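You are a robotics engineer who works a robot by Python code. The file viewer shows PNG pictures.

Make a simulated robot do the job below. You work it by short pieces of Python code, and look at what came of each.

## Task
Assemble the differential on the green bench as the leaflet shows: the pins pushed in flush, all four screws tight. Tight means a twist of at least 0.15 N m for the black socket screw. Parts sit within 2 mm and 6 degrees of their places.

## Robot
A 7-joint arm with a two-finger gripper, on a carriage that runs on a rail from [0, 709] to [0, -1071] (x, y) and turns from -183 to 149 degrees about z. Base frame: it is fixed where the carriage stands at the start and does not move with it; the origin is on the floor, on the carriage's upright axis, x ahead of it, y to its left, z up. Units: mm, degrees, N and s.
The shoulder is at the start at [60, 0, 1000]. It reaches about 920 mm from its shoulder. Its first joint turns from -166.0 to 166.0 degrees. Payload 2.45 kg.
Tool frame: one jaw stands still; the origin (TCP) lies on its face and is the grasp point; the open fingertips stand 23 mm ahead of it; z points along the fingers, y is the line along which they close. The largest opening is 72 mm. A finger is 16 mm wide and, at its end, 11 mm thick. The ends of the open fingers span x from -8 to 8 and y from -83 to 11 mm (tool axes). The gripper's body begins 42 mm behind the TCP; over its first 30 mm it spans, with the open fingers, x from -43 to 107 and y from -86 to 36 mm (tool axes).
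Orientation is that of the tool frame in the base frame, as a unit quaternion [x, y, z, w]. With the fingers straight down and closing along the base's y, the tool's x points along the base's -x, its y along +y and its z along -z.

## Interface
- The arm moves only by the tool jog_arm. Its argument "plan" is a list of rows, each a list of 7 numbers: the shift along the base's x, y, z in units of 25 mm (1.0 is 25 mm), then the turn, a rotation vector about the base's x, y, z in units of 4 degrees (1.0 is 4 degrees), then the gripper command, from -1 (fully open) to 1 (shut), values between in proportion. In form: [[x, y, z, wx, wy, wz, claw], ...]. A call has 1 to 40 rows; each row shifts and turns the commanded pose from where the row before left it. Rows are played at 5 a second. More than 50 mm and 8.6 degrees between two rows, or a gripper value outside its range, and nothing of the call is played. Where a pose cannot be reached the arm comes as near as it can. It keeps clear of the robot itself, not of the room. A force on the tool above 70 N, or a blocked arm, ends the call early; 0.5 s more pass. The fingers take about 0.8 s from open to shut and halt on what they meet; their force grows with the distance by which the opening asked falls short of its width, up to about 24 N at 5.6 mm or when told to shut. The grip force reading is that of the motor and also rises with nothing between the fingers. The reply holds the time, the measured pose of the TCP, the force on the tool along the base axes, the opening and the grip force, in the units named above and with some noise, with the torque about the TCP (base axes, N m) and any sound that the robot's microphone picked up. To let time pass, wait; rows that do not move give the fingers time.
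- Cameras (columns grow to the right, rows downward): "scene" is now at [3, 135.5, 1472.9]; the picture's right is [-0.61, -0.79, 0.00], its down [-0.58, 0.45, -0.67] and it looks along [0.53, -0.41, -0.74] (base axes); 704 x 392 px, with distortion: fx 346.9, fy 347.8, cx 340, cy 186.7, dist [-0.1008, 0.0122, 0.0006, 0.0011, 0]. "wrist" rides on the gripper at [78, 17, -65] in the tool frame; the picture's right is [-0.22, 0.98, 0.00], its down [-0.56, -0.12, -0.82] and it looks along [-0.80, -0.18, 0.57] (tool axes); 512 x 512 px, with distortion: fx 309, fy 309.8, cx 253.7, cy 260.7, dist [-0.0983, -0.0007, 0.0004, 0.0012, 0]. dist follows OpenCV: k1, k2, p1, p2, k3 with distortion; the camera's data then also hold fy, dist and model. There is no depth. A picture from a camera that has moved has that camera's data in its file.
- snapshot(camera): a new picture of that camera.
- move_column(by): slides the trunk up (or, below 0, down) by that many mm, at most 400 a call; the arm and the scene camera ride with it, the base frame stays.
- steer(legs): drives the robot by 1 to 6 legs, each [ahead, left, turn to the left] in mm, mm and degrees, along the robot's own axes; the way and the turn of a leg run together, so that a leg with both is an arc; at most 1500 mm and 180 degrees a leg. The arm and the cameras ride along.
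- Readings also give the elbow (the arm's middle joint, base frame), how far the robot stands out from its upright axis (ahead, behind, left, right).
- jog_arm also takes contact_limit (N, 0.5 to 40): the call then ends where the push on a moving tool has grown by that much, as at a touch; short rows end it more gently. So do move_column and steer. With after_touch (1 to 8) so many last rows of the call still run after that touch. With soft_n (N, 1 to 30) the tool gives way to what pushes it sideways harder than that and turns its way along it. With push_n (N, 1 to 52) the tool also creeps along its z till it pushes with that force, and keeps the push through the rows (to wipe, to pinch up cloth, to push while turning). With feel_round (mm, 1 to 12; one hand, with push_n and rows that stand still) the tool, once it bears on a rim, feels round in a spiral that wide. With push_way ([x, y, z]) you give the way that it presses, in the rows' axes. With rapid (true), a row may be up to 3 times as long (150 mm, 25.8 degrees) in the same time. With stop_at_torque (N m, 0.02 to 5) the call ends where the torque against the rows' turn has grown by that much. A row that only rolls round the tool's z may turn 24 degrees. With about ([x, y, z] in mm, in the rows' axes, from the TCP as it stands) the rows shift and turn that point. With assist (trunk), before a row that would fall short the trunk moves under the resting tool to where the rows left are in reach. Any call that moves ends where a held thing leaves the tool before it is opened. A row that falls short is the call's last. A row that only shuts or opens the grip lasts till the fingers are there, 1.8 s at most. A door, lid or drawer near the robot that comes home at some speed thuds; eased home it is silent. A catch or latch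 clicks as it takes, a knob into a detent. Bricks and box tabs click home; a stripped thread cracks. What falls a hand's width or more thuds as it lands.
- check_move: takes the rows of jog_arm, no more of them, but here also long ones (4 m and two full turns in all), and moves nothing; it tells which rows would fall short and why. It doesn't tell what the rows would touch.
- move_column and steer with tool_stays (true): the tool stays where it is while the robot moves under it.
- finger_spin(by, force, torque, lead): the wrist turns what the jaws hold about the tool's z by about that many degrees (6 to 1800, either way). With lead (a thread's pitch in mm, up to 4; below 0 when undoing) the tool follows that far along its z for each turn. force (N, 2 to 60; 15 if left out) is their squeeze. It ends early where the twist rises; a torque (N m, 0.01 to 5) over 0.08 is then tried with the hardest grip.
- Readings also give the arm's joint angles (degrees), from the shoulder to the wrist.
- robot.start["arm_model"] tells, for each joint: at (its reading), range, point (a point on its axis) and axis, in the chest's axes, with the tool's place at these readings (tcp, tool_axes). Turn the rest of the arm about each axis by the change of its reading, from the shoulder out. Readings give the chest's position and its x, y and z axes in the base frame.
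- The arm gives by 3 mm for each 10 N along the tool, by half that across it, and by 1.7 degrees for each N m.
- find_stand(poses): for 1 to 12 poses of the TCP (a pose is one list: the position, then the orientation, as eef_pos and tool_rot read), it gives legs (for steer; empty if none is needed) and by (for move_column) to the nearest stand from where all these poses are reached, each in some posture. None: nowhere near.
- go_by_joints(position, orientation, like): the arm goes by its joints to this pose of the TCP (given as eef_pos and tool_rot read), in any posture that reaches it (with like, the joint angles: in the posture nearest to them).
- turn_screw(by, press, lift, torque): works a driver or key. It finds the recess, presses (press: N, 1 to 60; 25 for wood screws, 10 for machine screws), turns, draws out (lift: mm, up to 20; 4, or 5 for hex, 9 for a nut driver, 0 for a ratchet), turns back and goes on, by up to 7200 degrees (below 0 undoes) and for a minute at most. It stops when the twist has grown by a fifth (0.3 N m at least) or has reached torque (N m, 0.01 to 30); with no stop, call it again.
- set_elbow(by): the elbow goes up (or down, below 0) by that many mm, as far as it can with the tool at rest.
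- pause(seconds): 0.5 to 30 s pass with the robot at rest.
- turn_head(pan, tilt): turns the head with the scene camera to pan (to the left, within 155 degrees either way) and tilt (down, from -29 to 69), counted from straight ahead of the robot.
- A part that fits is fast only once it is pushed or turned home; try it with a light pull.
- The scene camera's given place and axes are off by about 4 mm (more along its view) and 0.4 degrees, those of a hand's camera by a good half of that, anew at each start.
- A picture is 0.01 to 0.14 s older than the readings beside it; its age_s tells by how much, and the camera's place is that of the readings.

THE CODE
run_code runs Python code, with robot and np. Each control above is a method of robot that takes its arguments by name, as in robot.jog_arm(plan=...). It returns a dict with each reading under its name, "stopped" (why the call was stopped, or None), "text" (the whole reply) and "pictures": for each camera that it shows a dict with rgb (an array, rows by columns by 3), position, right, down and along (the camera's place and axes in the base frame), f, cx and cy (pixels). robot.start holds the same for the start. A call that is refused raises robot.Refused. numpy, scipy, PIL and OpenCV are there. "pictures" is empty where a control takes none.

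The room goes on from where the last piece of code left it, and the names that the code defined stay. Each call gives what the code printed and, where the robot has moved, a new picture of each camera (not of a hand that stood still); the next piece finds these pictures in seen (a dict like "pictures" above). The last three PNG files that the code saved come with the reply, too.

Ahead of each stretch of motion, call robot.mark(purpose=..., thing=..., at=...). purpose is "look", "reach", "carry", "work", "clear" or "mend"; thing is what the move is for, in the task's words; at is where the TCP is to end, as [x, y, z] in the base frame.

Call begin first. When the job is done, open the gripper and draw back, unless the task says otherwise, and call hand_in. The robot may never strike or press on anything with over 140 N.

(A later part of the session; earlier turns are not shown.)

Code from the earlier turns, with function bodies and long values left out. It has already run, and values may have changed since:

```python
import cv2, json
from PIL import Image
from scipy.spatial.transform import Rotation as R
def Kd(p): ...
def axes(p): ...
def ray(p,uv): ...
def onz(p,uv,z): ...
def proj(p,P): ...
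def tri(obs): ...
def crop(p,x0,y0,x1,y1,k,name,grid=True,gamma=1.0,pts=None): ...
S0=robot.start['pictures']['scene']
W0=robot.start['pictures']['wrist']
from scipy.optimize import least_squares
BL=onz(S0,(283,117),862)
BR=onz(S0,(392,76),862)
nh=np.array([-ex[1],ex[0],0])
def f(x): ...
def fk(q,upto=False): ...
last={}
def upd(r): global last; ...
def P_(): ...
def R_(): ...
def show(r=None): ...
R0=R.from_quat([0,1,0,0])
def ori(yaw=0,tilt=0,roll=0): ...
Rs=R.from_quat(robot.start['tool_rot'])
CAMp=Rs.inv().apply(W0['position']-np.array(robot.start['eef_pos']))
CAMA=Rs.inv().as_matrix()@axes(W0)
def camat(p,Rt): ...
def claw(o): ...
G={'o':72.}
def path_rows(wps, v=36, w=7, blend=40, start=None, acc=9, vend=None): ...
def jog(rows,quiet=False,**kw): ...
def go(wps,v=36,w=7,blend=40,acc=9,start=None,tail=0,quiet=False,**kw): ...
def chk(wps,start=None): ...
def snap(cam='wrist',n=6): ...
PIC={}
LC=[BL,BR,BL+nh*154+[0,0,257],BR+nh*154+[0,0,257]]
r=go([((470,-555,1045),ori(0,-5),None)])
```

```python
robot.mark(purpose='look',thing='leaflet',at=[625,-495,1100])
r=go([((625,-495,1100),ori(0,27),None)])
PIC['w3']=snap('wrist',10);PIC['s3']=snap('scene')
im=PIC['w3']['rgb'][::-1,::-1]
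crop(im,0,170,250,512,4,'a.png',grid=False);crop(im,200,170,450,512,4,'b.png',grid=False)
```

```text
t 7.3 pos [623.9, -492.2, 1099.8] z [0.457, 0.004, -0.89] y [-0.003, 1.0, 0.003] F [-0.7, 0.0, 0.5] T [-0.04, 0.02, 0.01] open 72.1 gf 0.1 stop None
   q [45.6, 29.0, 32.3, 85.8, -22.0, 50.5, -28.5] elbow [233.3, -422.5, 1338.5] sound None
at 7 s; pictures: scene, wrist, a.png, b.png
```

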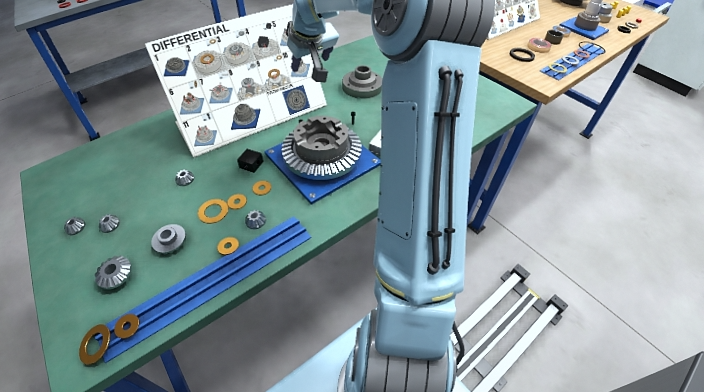

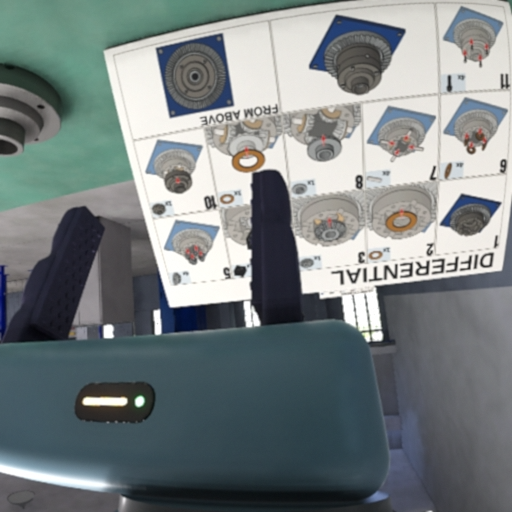

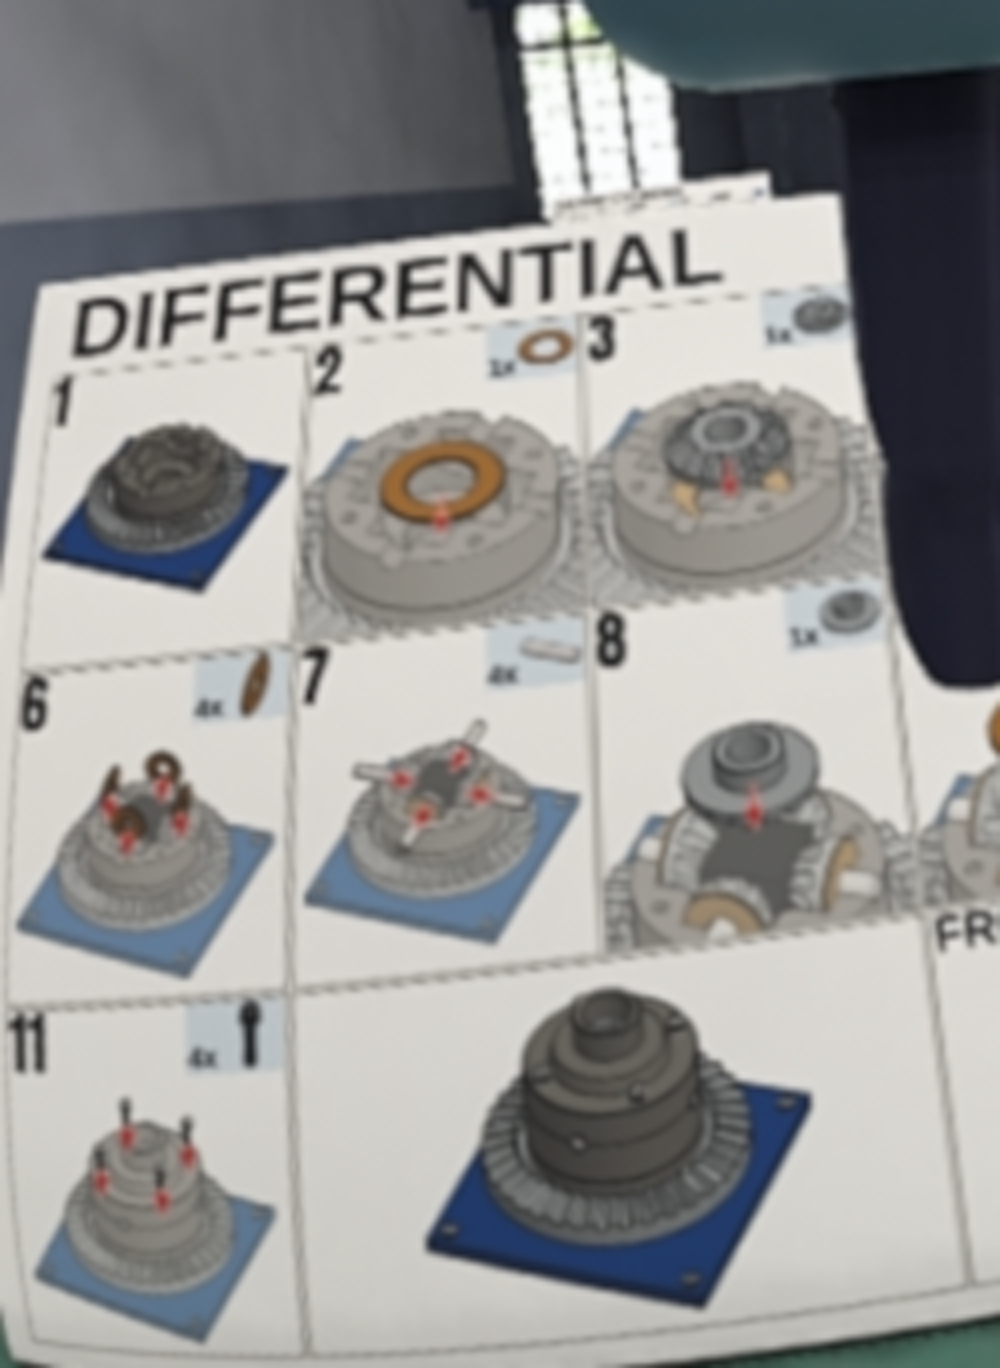

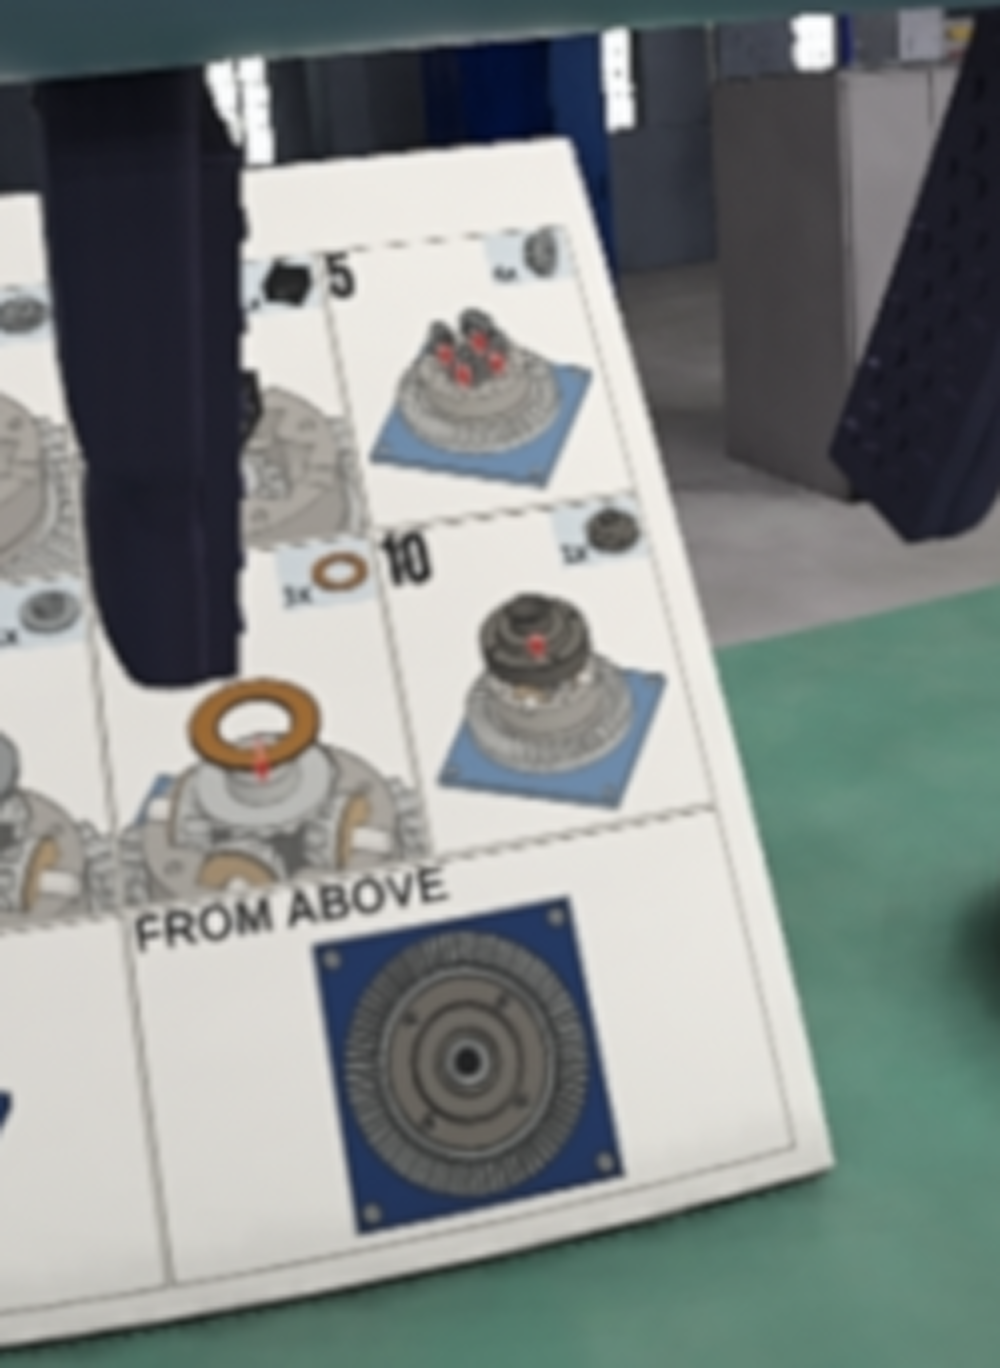

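```python
print(last['text'])
cT=camat((0,0,0),R.identity())
pts=[(8,0,23),(-8,0,23),(8,-72,23),(-8,-72,23),(0,0,0),(8,0,0),(-8,0,0),(8,11,23),(8,-83,23),(8,-72,0),(-8,-72,0)]
uv=proj(cT,pts);print(uv)
crop(PIC['w2'],0,180,130,350,7,'a.png',pts=uv,gamma=.6);crop(PIC['w3'],220,150,330,330,7,'b.png',pts=uv,gamma=.6)
crop(PIC['s3'],260,0,380,100,9,'c.png')
```

```text
time: 7.3
eef_pos: [623.9, -492.2, 1099.8]
tool_rot: [-0.001, 0.972, 0.002, 0.235]
ft_force: [-0.7, 0.0, 0.5]
torque: [-0.04, 0.02, 0.01]
opening: 72.1
grasp_force: 0.1
joint angles: [45.6, 29.0, 32.3, 85.8, -22.0, 50.5, -28.5]
elbow: [233.3, -422.5, 1338.5]
joints allow a turn about the tool's z of: [310.0, -170.0]
trunk travel left (down, up): [-483.0, 107.0]
robot x, y, heading: [1.7, -275.2, 0.2]
stands out: [642.0, 228.0, 1196.0, 1004.0]
chest position: [-0.3, -275.9, 1000.3]
chest axes: [[1.0, 0.0, 0.0001], [0.0, 1.0, -0.0001], [-0.0001, 0.0001, 1.0]]
head pan, tilt: [-37.9, 47.7]
[[248.7 177.3]
 [258.  208.3]
 [ 79.  210.1]
 [101.4 234.3]
 [253.4 241.5]
 [247.8 225.8]
 [258.4 255.3]
 [279.2 172. ]
 [ 58.  214.7]
 [ 59.  255.4]
 [ 85.7 277.9]]
at 7 s; pictures: a.png, b.png, c.png
```

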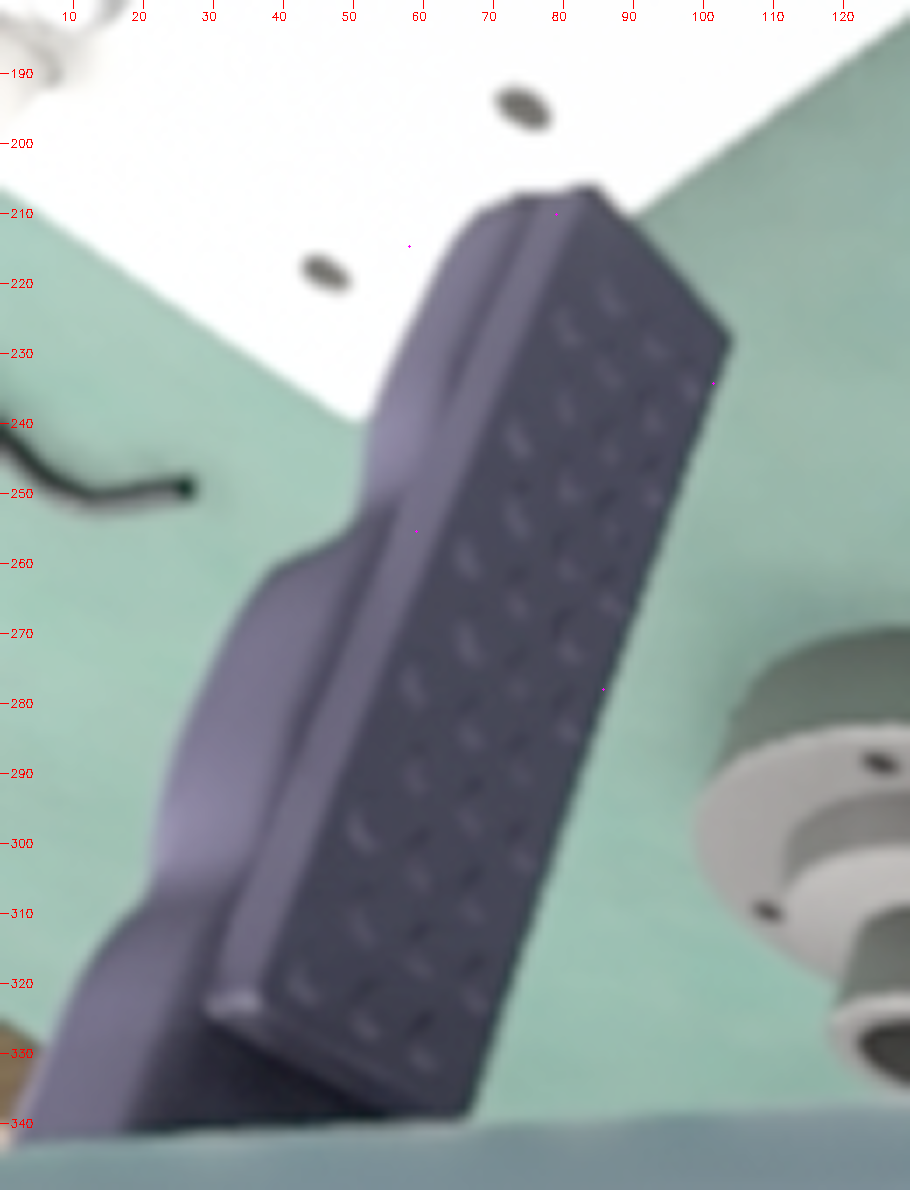

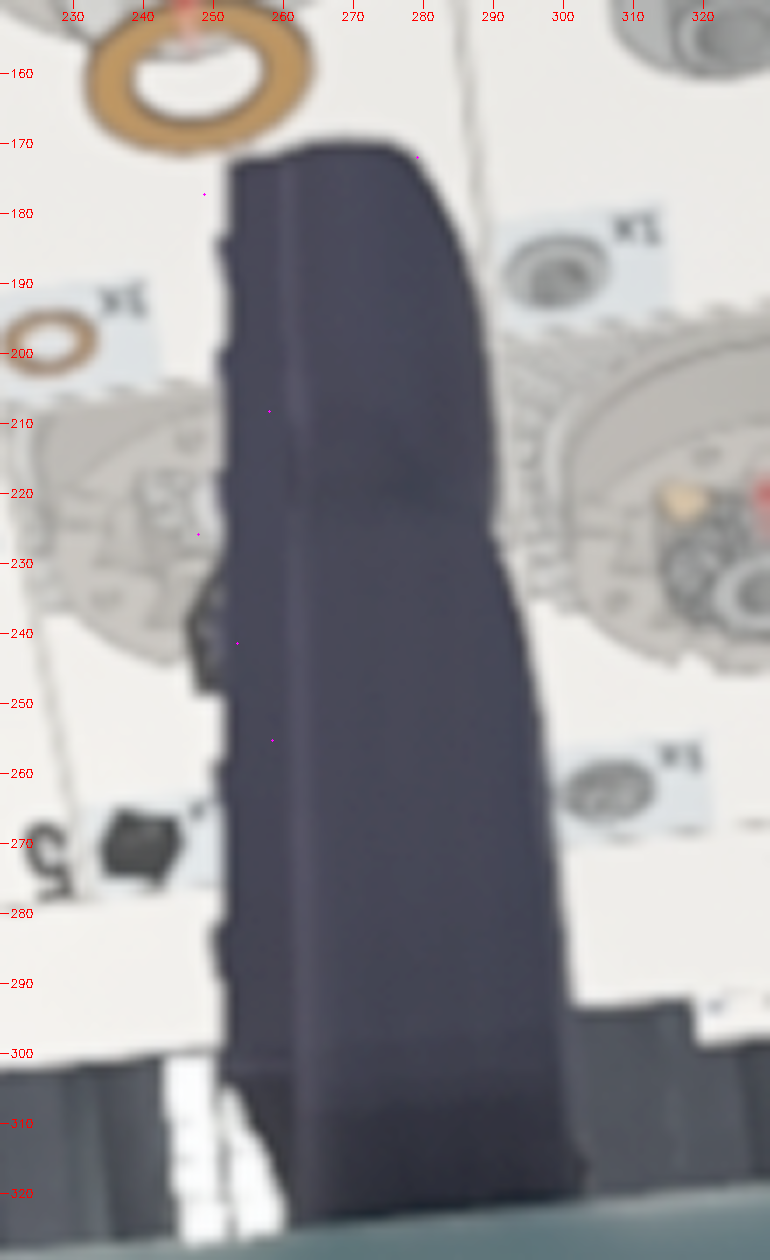

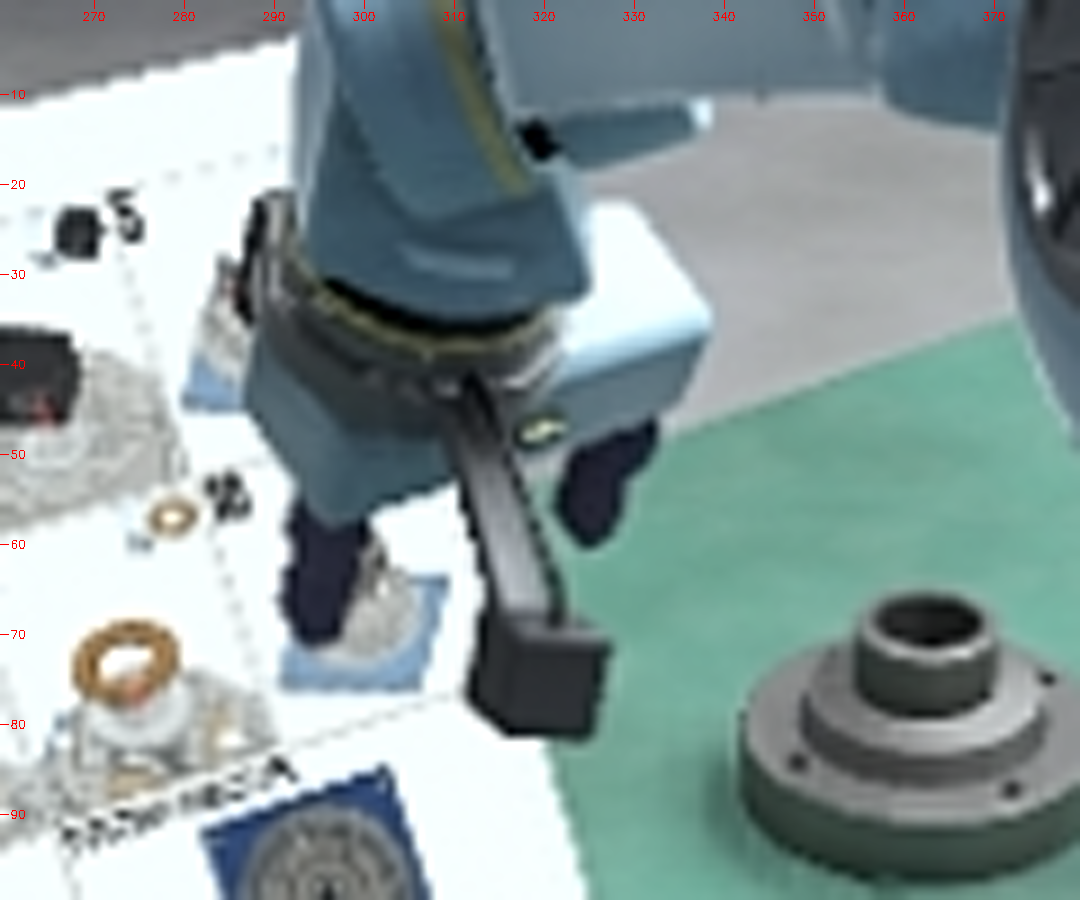

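```python
crop(PIC['s1'],230,85,480,210,5,'a.png');crop(PIC['w1'],290,160,512,320,6,'b.png');crop(PIC['w2'],0,0,260,340,4,'c.png')
```

```text
at 7 s; pictures: a.png, b.png, c.png
```

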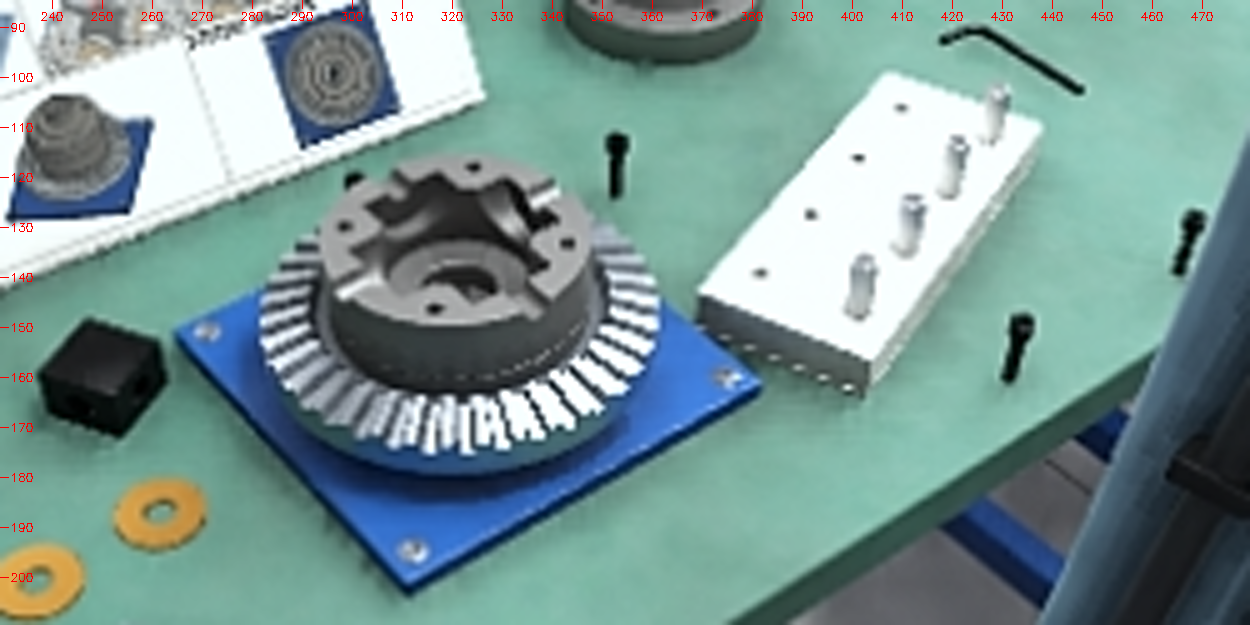

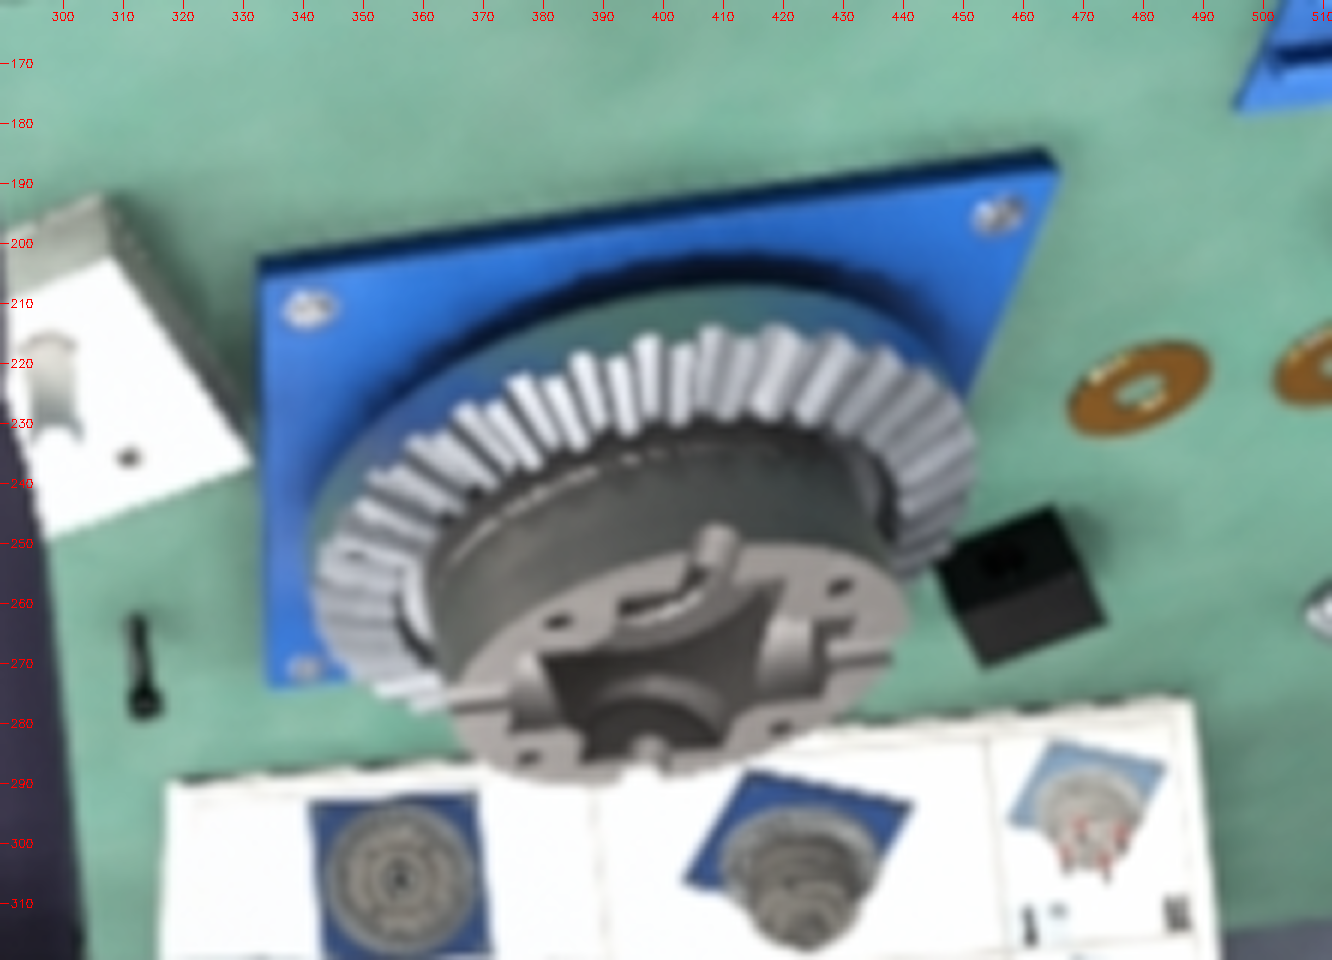

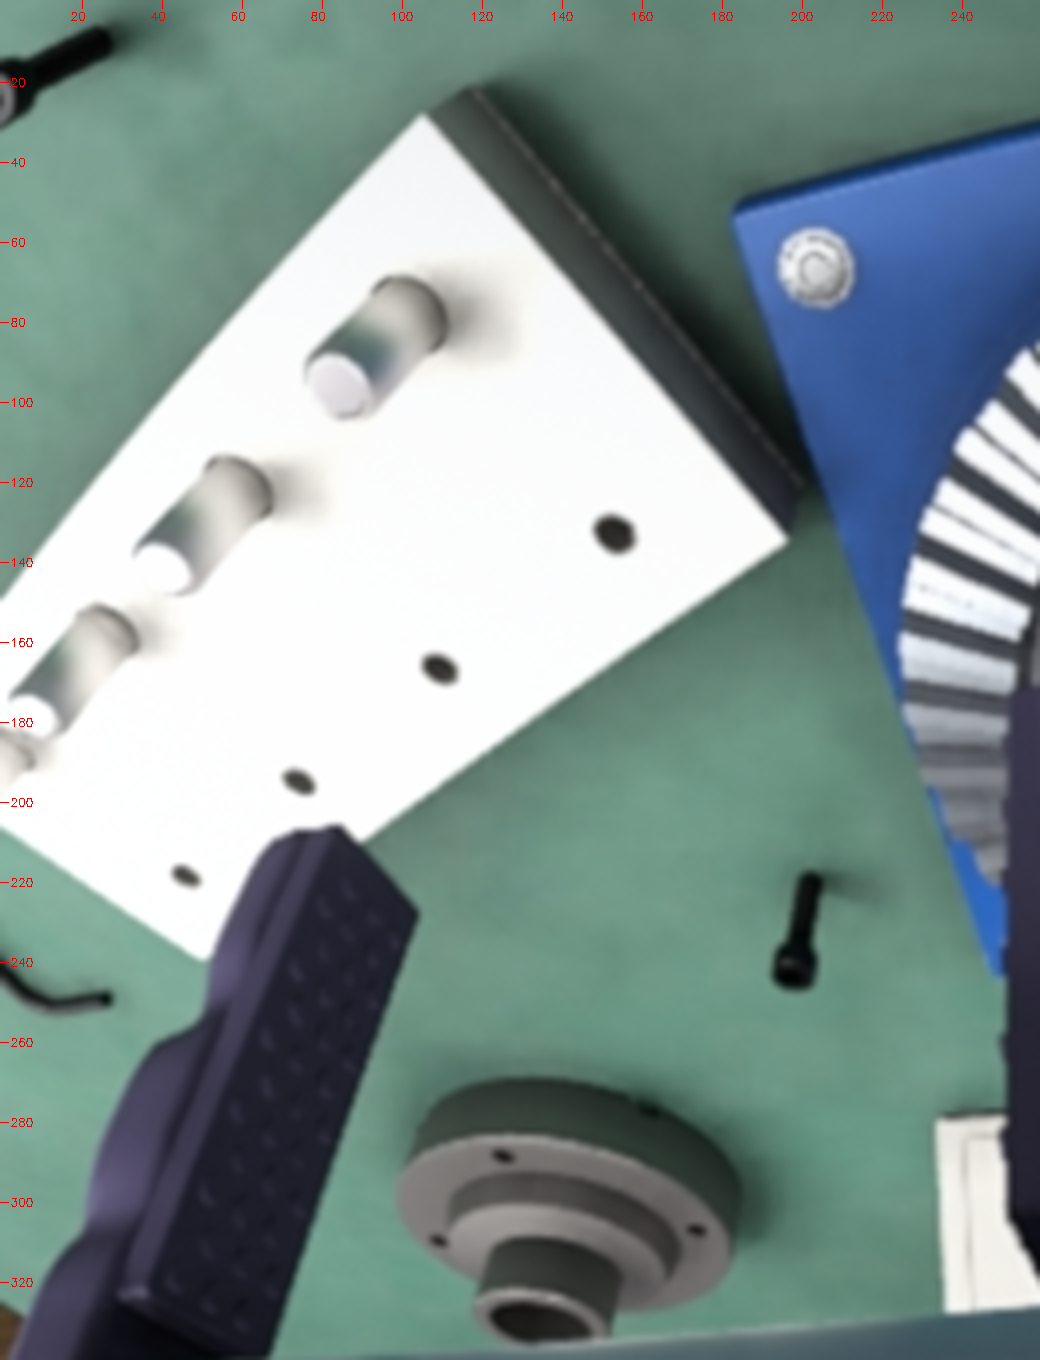

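```python
PIC['S0']=dict(S0);PIC['W0']=dict(W0,tcp=np.array(robot.start['eef_pos']),R=Rs)
def gray(p): return p['rgb'].astype(float)@np.array([.3,.59,.11])
def blob(p,uv,r,sign=-1):
    g=gray(p);u,v=uv
    for it in range(3):
        x0,y0=int(round(u))-r,int(round(v))-r;c=sign*g[y0:y0+2*r+1,x0:x0+2*r+1]
        yy,xx=np.mgrid[0:2*r+1,0:2*r+1];m=np.hypot(xx+x0-u,yy+y0-v)<=r
        bg=np.median(c[(np.hypot(xx+x0-u,yy+y0-v)>r-1.2)&m]);w=np.clip(c-bg-.25*(c[m].max()-bg),0,None)*m
        u,v=(w*xx).sum()/w.sum()+x0,(w*yy).sum()/w.sum()+y0
    return (u,v)
def corner(p,uv,r=4):
    c=cv2.cornerSubPix(gray(p).astype(np.float32),np.array([[uv]],np.float32),(r,r),(-1,-1),(3,30,.01))[0,0]
    return tuple(c) if np.hypot(*(c-uv))<2.5 else uv
def orange(p):
    im=p['rgb'].astype(float);return (im[...,0]-im[...,2]*.5-im[...,1]*.5)/(im.sum(2)/3+20)
def washer_fit(p,uv,z,rad,thr=.12):
    # back-project the orange blob's outline on the plane z and fit a circle
    o=cv2.resize(orange(p),None,fx=4,fy=4,interpolation=cv2.INTER_CUBIC)
    cs,_=cv2.findContours((o>thr).astype(np.uint8),cv2.RETR_LIST,cv2.CHAIN_APPROX_NONE)
    pts=np.vstack([c[:,0] for c in cs if len(c)>30]);pts=(pts+.5)/4-.5
    c0=onz(p,uv,z);pts=pts[np.linalg.norm(pts-uv,axis=1)<150];X=onz(p,pts,z)[:,:2];c=np.r_[c0[:2],rad]
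    for tol in(5,3,2):
        m=abs(np.linalg.norm(X-c[:2],axis=1)-c[2])<tol
        c=least_squares(lambda c:np.linalg.norm(X[m]-c[:2],axis=1)-c[2],c,loss='soft_l1',f_scale=.3).x
    return c
OBS=[]
def add(n,k,uv,mode=None,r=4,s=.35):
    p=PIC[k];u=blob(p,uv,r) if mode=='d' else blob(p,uv,r,1) if mode=='b' else corner(p,uv) if mode=='c' else uv
    if np.hypot(u[0]-uv[0],u[1]-uv[1])>1.3: print('moved',n,k,uv,u)
    OBS.append((n,k,np.array(u,float),s))
for n,a,b,c,d in [('hA',(294.3,170.8),(382.5,263),(343,133.2),(422,95)),('hB',(410.5,152.5),(429.5,257.2),(316.5,146.2),(402,104.5)),('hC',(397,233.3),None,(298.5,130),(382,91.8)),('hD',(305,245.7),(377.5,285.8),(324.3,118),(402,83))]:
    add(n,'w2',a,'d',9);add(n,'s1',c,'d',3);add(n,'S0',d,'d',3)
    if b:add(n,'w1',b,'d',3)
for n,a,b,c,d in zip(['b1','b2','b3','b4'],[(153,133),(109.3,166.7),(74.3,195),(46,218.3)],[(381.6,139.2),(391.8,127.5),(401.2,116.2),(410,106.2)],[(169.5,255.7),(149,265),(130.6,273.3),(113.3,281)],[(449.6,103.5),(456,94.3),(462.5,86),(467.5,77.5)]):
    add(n,'w2',a,'d',8 if n<'b3' else 6);add(n,'s1',b,'d',3);add(n,'W0',c,'d',3);add(n,'S0',d,'d',3)
add('b1','w1',(311,235.7),'d',3)
add('boltNR','w2',(203.5,66.5));add('boltNR','w1',(341,211));add('boltNR','W0',(190,233.5));add('boltNR','s1',(375,160));add('boltNR','S0',(446,120))
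add('boltNL','w2',(458.5,20.7),s=.7);add('boltNL','w1',(456,195.3));add('boltNL','W0',(293.5,218));add('boltNL','s1',(312.3,194.6));add('boltNL','S0',(398.5,146.7))
add('lBR','w3',(104,50),'c',s=.6);add('lBR','w1',(317.3,289.6),'c',s=.6);add('lBR','w2',(233.5,279),'c',s=.6);add('lBR','W0',(212,301.5),'c',s=.6);add('lBR','s1',(326.5,104),s=.6);add('lBR','S0',(392,75.5),s=.6)
add('cv1','w2',(125.2,288.4),'d',4);add('cv1','s3',(372,87.2),'d',3);add('cv2','w2',(173.7,307),'d',4);add('cv2','s3',(348.2,84.3),'d',3);add('cv1','S0',(431,62));add('cv2','S0',(409,59))
for n,l in {'wBig':[('S0',(311,160)),('W0',(403,236.5)),('s1',(213,210.5))],'wA':[('S0',(331,153)),('W0',(373,238)),('s1',(237,201))],'wB':[('S0',(351,142)),('W0',(338,243)),('s1',(261.7,187.5)),('w1',(479.5,224.5))],'wC':[('S0',(333,186.5)),('W0',(420,196)),('s1',(228,245.5))]}.items():
    for k,uv in l:
        c=washer_fit(PIC[k],np.array(uv),868,32 if n=='wBig' else 20);print(n,k,c)
        OBS.append((n,k,proj(PIC[k],[c[0],c[1],868]),.3))
FOBS=[((8,0,23),(252.3,172.3)),((8,-72.1,23),(84.5,205.7)),((-8,-72.1,23),(104.5,227.8))]
CAL={'w':np.zeros(6),'s':np.zeros(6)}
def corr(p,cal=None,extra=None):
    kind='w' if p['rgb'].shape[0]==512 else 's'
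    c=(cal or CAL)[kind];A=axes(p);q=dict(p)
    pos=np.array(p['position'])+A@c[:3];A2=A@R.from_rotvec(np.radians(c[3:])).as_matrix()
    if extra is not None: pos=pos+extra[:3];A2=R.from_rotvec(np.radians(extra[3:])).as_matrix()@A2
    q.update(position=pos,right=A2[:,0],down=A2[:,1],along=A2[:,2]);return q
cT['rgb']=W0['rgb']
def BA(usef=True,verbose=True):
    names=sorted(set(o[0] for o in OBS));ks=sorted(set(o[1] for o in OBS))
    X0=[tri([(corr(PIC[k]),uv) for m,k,uv,s in OBS if m==n])[0] for n in names]
    def un(x): return {'w':x[:6],'s':x[6:12]},x[12:15],x[15:15+6*len(ks)].reshape(-1,6),x[15+6*len(ks):].reshape(-1,3)
    def res(x):
        cal,fo,E,X=un(x);out=[]
        for j,k in enumerate(ks):
            oo=[o for o in OBS if o[1]==k];c=corr(PIC[k],cal,E[j])
            out.append(((np.atleast_2d(proj(c,[X[names.index(o[0])] for o in oo]))-np.array([o[2] for o in oo]))/np.array([o[3] for o in oo])[:,None]).ravel())
        if usef: out.append(((proj(corr(cT,cal),[np.array(f[0])+[np.sign(f[0][0])*fo[0],0,fo[2]] for f in FOBS])-np.array([f[1] for f in FOBS]))/.7).ravel())
        out+= [fo/[1,1,.5],cal['w']/[2,2,3,.25,.25,.25],cal['s']/[3,3,6,.4,.4,.4],(E/[.5,.5,.5,.06,.06,.06]).ravel()]
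        return np.concatenate(out)
    r=least_squares(res,np.r_[CAL['w'],CAL['s'],np.zeros(3+6*len(ks)),np.ravel(X0)],loss='soft_l1',f_scale=2)
    cal,fo,E,X=un(r.x);sd=np.sqrt(np.diag(np.linalg.inv(r.jac.T@r.jac)))
    if verbose:
        print('cost',r.cost,len(r.fun));print({k:np.round(v,2).tolist() for k,v in cal.items()},'sd',np.round(sd[:12],2).tolist(),'fo',fo)
        for k,e in zip(ks,E):print(k,np.round(e,2).tolist())
        for n,x in zip(names,X):print(n,x)
    return cal,dict(zip(names,X)),dict(zip(ks,E))
cal,XX,EE=BA(False);print(proj(corr(cT,cal),[f[0] for f in FOBS]))
cal,XX,EE=BA(True);print(proj(corr(cT,cal),[f[0] for f in FOBS]))
```

```text
moved hB S0 (402, 104.5) (np.float64(401.6922558941297), np.float64(106.39545554464179))
moved cv1 s3 (372, 87.2) (np.float64(371.12042431456075), np.float64(85.95443630061183))
moved cv2 s3 (348.2, 84.3) (np.float64(350.1752794391058), np.float64(82.5062047801447))
wBig S0 [ 554.7 -202.    34.1]
wBig W0 [ 543.9 -211.9   32.5]
wBig s1 [ 556.3 -208.1   34.5]
wA S0 [ 545.7 -257.6   22.2]
wA W0 [ 535.9 -265.    21.7]
wA s1 [ 547.4 -263.5   22.5]
wB S0 [ 548.  -324.8   22. ]
wB W0 [ 538.9 -329.5   22.3]
wB s1 [ 549.6 -330.4   22.2]
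wB w1 [ 538.1 -346.2   20.6]
wC S0 [ 449.3 -189.3   21.1]
wC W0 [ 443.4 -198.    19.1]
wC s1 [ 450.6 -194.    21.7]
cost 37.0951251555563 191
{'w': [-2.21, 0.12, -6.77, 0.06, 0.04, 0.08], 's': [-4.34, 1.92, 0.96, -0.32, -0.24, -0.3]} sd [2.19, 1.7, 2.49, 0.12, 0.11, 0.13, 2.83, 2.41, 2.85, 0.16, 0.17, 0.15] fo [ 0. -0. -0.]
S0 [0.08, 0.06, 0.16, -0.03, -0.04, 0.01]
W0 [-0.0, -0.1, -0.08, 0.04, 0.02, -0.01]
s1 [0.06, -0.09, 0.03, -0.03, -0.02, -0.01]
s3 [-0.11, 0.13, -0.23, 0.06, 0.07, 0.01]
w1 [-0.05, 0.19, -0.05, 0.01, 0.0, 0.01]
w2 [0.06, -0.4, 0.32, -0.08, -0.03, 0.01]
w3 [-0.04, 0.18, -0.15, 0.02, 0.01, 0.01]
b1 [ 496.  -652.9  875.2]
b2 [ 517.  -709.2  874.7]
b3 [ 537.5 -765.1  875.3]
b4 [ 559.4 -823.   873.8]
boltNL [ 460.3 -404.8  859.4]
boltNR [ 459.9 -597.4  859.3]
cv1 [ 708.1 -805.5  871. ]
cv2 [ 763.7 -752.9  874.6]
hA [ 517.9 -540.1  936.8]
hB [ 518.4 -461.6  936.3]
hC [ 596.  -462.   936.9]
hD [ 596.4 -540.2  936.3]
lBR [ 742.1 -650.9  852. ]
wA [ 561.  -257.5  848.2]
wB [ 563.  -326.   848.9]
wBig [ 570.2 -200.7  847.9]
wC [ 460.3 -187.   850.5]
[[254.5 182.1]
 [ 91.8 212.8]
 [112.3 235.8]]
cost 40.55359503908748 197
{'w': [-1.15, 2.82, -1.86, 0.01, 0.01, 0.11], 's': [-6.46, 0.36, 4.43, -0.21, -0.32, -0.22]} sd [0.35, 0.53, 0.68, 0.12, 0.11, 0.12, 2.73, 2.12, 1.94, 0.14, 0.17, 0.14] fo [-0.6 -0.   0. ]
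S0 [0.12, 0.07, 0.18, -0.02, -0.04, 0.01]
W0 [-0.03, -0.09, -0.12, 0.04, 0.02, -0.01]
s1 [0.08, -0.11, 0.03, -0.03, -0.02, -0.01]
s3 [-0.12, 0.13, -0.24, 0.06, 0.07, 0.01]
w1 [-0.11, 0.17, -0.12, 0.01, 0.01, 0.01]
w2 [0.18, -0.53, 0.66, -0.1, -0.06, 0.01]
w3 [-0.12, 0.31, -0.31, 0.03, 0.03, 0.01]
b1 [ 501.9 -653.4  874.6]
b2 [ 523.  -709.8  874.1]
b3 [ 543.4 -765.8  874.7]
b4 [ 565.3 -823.7  873.2]
boltNL [ 466.4 -405.2  858.7]
boltNR [ 465.9 -597.9  858.6]
cv1 [ 714.3 -806.4  870.5]
cv2 [ 770.  -753.8  874.2]
hA [ 523.7 -540.6  936.4]
hB [ 524.3 -462.2  935.8]
hC [ 601.9 -462.6  936.5]
hD [ 602.2 -540.7  935.9]
lBR [ 749.1 -652.1  851.5]
wA [ 567.2 -257.9  847.8]
wB [ 569.2 -326.4  848.4]
wBig [ 576.4 -201.1  847.5]
wC [ 466.4 -187.4  850.1]
[[251.7 171.1]
 [ 83.7 204.5]
 [105.5 228.9]]
at 7 s; pictures: none, as the robot has not moved
```

```python
OBS=[o for o in OBS if not(o[0].startswith('cv') or (o[0]=='hB' and o[1]=='S0'))]
cal,XX,EE=BA(True);CAL.update(cal)
def C(k): return corr(PIC[k],CAL,EE.get(k)) if isinstance(k,str) else corr(k)
def rectify(p,c,half,k,name=None,ex=(0,-1,0),ey=(-1,0,0),gamma=1,st=10,pts=None):
    # picture of the plane through c: right=ex, down=ey
    hx,hy=(half,half) if np.isscalar(half) else half
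    a,b=np.meshgrid((np.arange(int(2*hx*k))+.5)/k-hx,(np.arange(int(2*hy*k))+.5)/k-hy)
    X=np.array(c,float)+a[...,None]*np.array(ex,float)+b[...,None]*np.array(ey,float)
    cc=(X.reshape(-1,3)-p['position'])@axes(p);x=cc[:,0]/cc[:,2];y=cc[:,1]/cc[:,2];r2=x*x+y*y;k1,k2,p1,p2,k3=p['dist']
    f=1+k1*r2+k2*r2*r2;u=(x*f+2*p1*x*y+p2*(r2+2*x*x))*p['f']+p['cx'];v=(y*f+p1*(r2+2*y*y)+2*p2*x*y)*p['fy']+p['cy']
    bad=(cc[:,2]<0)|(r2>2.5);u[bad]=-9;v[bad]=-9
    im=cv2.remap(p['rgb'],u.reshape(a.shape).astype(np.float32),v.reshape(a.shape).astype(np.float32),cv2.INTER_CUBIC)
    if gamma!=1: im=(255*(im/255.)**gamma).astype(np.uint8)
    if name:
        o=im.copy()
        for t in range(-int(hx//st)*st,int(hx)+1,st):
            X_=int((t+hx)*k);cv2.putText(o,str(t),(X_-8,12),0,.38,(255,0,0),1)
            for s in range(-int(hy//st)*st,int(hy)+1,st):
                Y_=int((s+hy)*k);cv2.drawMarker(o,(X_,Y_),(255,0,0),0,5 if (s or t) else 15,1)
                if t==0: cv2.putText(o,str(s),(2,Y_+4),0,.38,(255,0,0),1)
        Image.fromarray(o).save(name)
    return im
CC=np.mean([XX[k] for k in('hA','hB','hC','hD')],axis=0);print(CC)
rectify(C('w2'),CC,75,7,'a.png',gamma=.7);
rectify(C('w1'),CC,75,7,'b.png',gamma=.7);
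```

```text
cost 19.393948564990513 177
{'w': [-1.25, 3.01, -1.91, 0.06, 0.05, 0.19], 's': [-4.99, 1.31, 4.54, -0.1, -0.43, -0.11]} sd [0.35, 0.53, 0.68, 0.12, 0.11, 0.12, 2.62, 2.29, 1.94, 0.16, 0.17, 0.15] fo [-0.7  0.   0. ]
S0 [0.06, 0.12, 0.05, 0.0, -0.02, 0.01]
W0 [0.03, -0.1, -0.05, 0.04, 0.0, -0.01]
s1 [-0.0, -0.03, -0.09, 0.0, 0.01, -0.01]
w1 [-0.12, 0.17, -0.12, 0.01, 0.01, 0.01]
w2 [0.16, -0.48, 0.58, -0.09, -0.04, 0.01]
w3 [-0.14, 0.29, -0.3, 0.03, 0.03, 0.01]
b1 [ 501.7 -653.   874.5]
b2 [ 522.7 -709.4  874. ]
b3 [ 543.1 -765.2  874.5]
b4 [ 564.9 -823.1  872.9]
boltNL [ 466.2 -404.9  859. ]
boltNR [ 465.8 -597.4  858.6]
hA [ 523.5 -540.3  936.5]
hB [ 523.6 -462.3  936.9]
hC [ 601.7 -462.5  936.7]
hD [ 601.9 -540.5  936.1]
lBR [ 749.  -651.8  851.3]
wA [ 567.1 -257.7  848.3]
wB [ 569.  -326.1  848.9]
wBig [ 576.3 -200.9  848.1]
wC [ 466.2 -187.1  850.6]
[ 562.7 -501.4  936.6]
at 7 s; pictures: a.png, b.png
```

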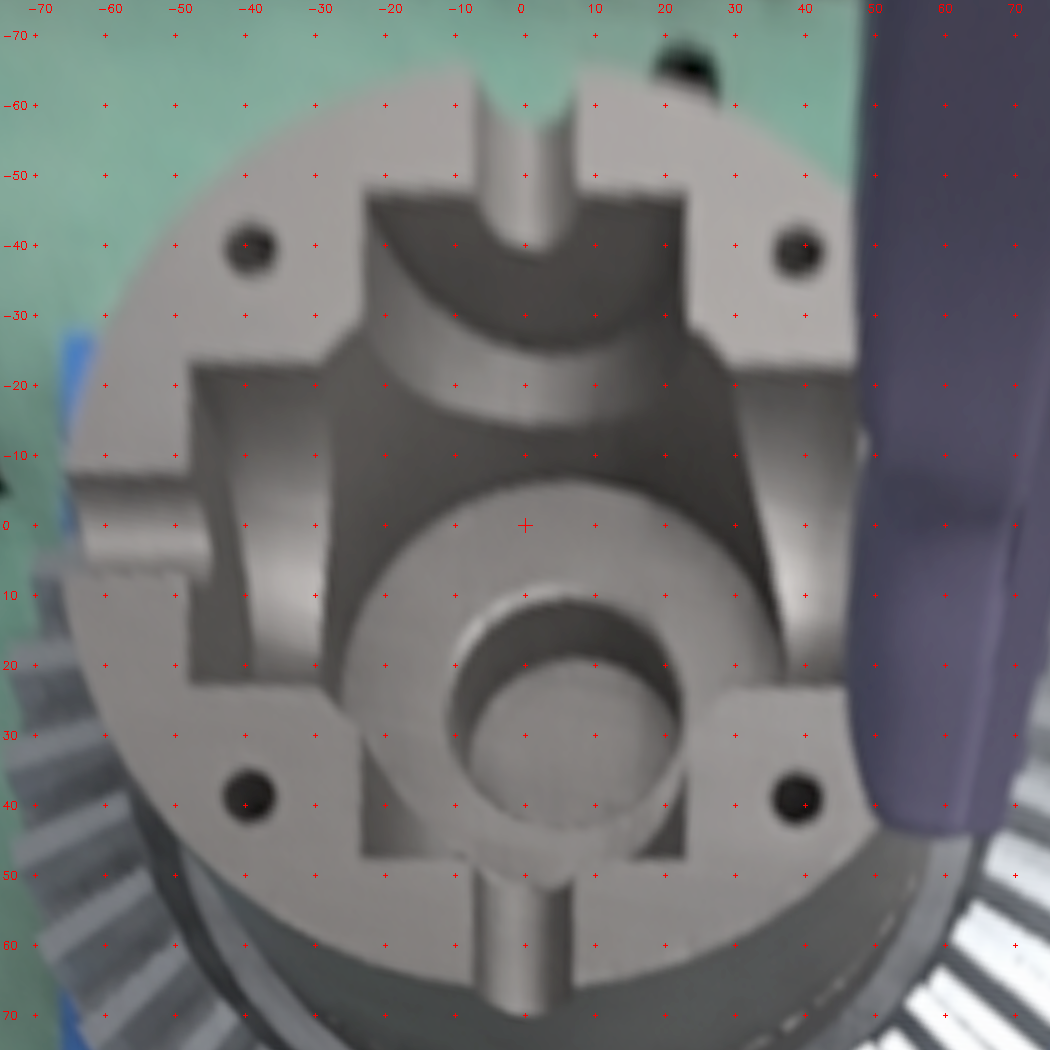

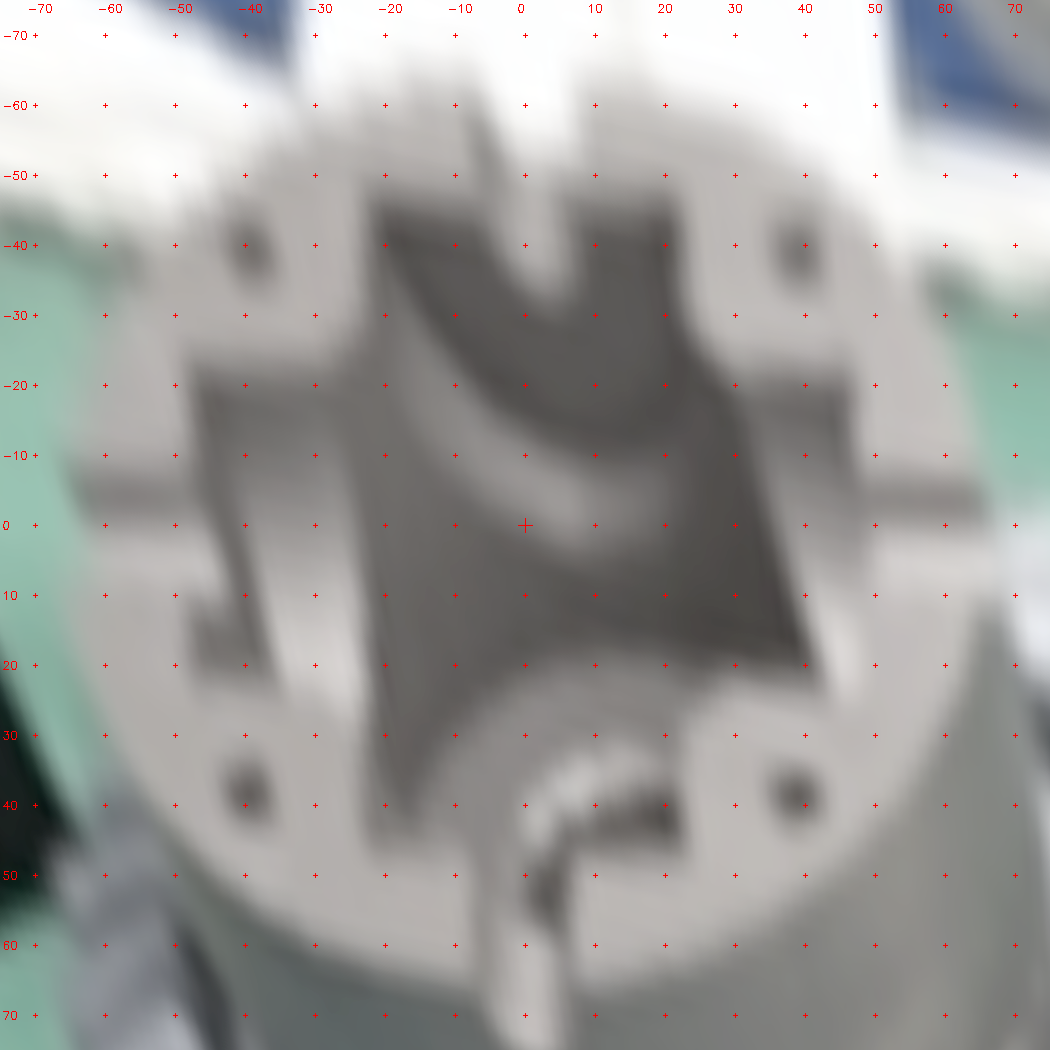

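```python
c=C('w2');h=c['position'][2]-CC[2];off=c['position'][:2]-CC[:2];print(h,off)
for nm,o,r_ in [('floor',25.3,31.7),('bore',26.8,16.5),('borebottom',34,15.3)]:
    s=1-o/abs(off[0]);print(nm,'depth',h/s-h,'r',r_/s)
for n,l in {'wBig':[('S0',(311,160)),('W0',(403,236.5)),('s1',(213,210.5))],'wA':[('S0',(331,153)),('W0',(373,238)),('s1',(237,201))],'wB':[('S0',(351,142)),('W0',(338,243)),('s1',(261.7,187.5)),('w1',(479.5,224.5))],'wC':[('S0',(333,186.5)),('W0',(420,196)),('s1',(228,245.5))]}.items():
    for k,uv in l: print(n,k,washer_fit(C(k),np.array(uv),848.5,35 if n=='wBig' else 22))
rectify(C('s1'),(560,-130,848),(270,210),2.5,'a.png',st=50);
rectify(C('S0'),(560,-130,848),(270,210),2.5,'b.png',st=50);
crop(PIC['s1'],55,160,280,380,5,'c.png')
```

```text
183.3785535682182 [-165.   -36.6]
floor depth 33.207788806101945 r 37.44051264267293
bore depth 35.55840232070025 r 19.699467041675035
borebottom depth 47.59061237345847 r 19.27067353376764
wBig S0 [ 576.  -200.8   35. ]
wBig W0 [ 575.6 -201.1   34.6]
wBig s1 [ 576.2 -200.8   35.4]
wA S0 [ 566.9 -257.6   22.7]
wA W0 [ 566.7 -257.8   23.1]
wA s1 [ 567.1 -257.7   23.1]
wB S0 [ 569.5 -326.2   22.5]
wB W0 [ 569.4 -326.5   23.7]
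wB s1 [ 569.5 -326.1   22.8]
wB w1 [ 569.6 -325.5   22. ]
wC S0 [ 467.9 -188.4   21.6]
wC W0 [ 468.6 -186.1   20.4]
wC s1 [ 467.6 -187.    22.3]
at 7 s; pictures: a.png, b.png, c.png
```

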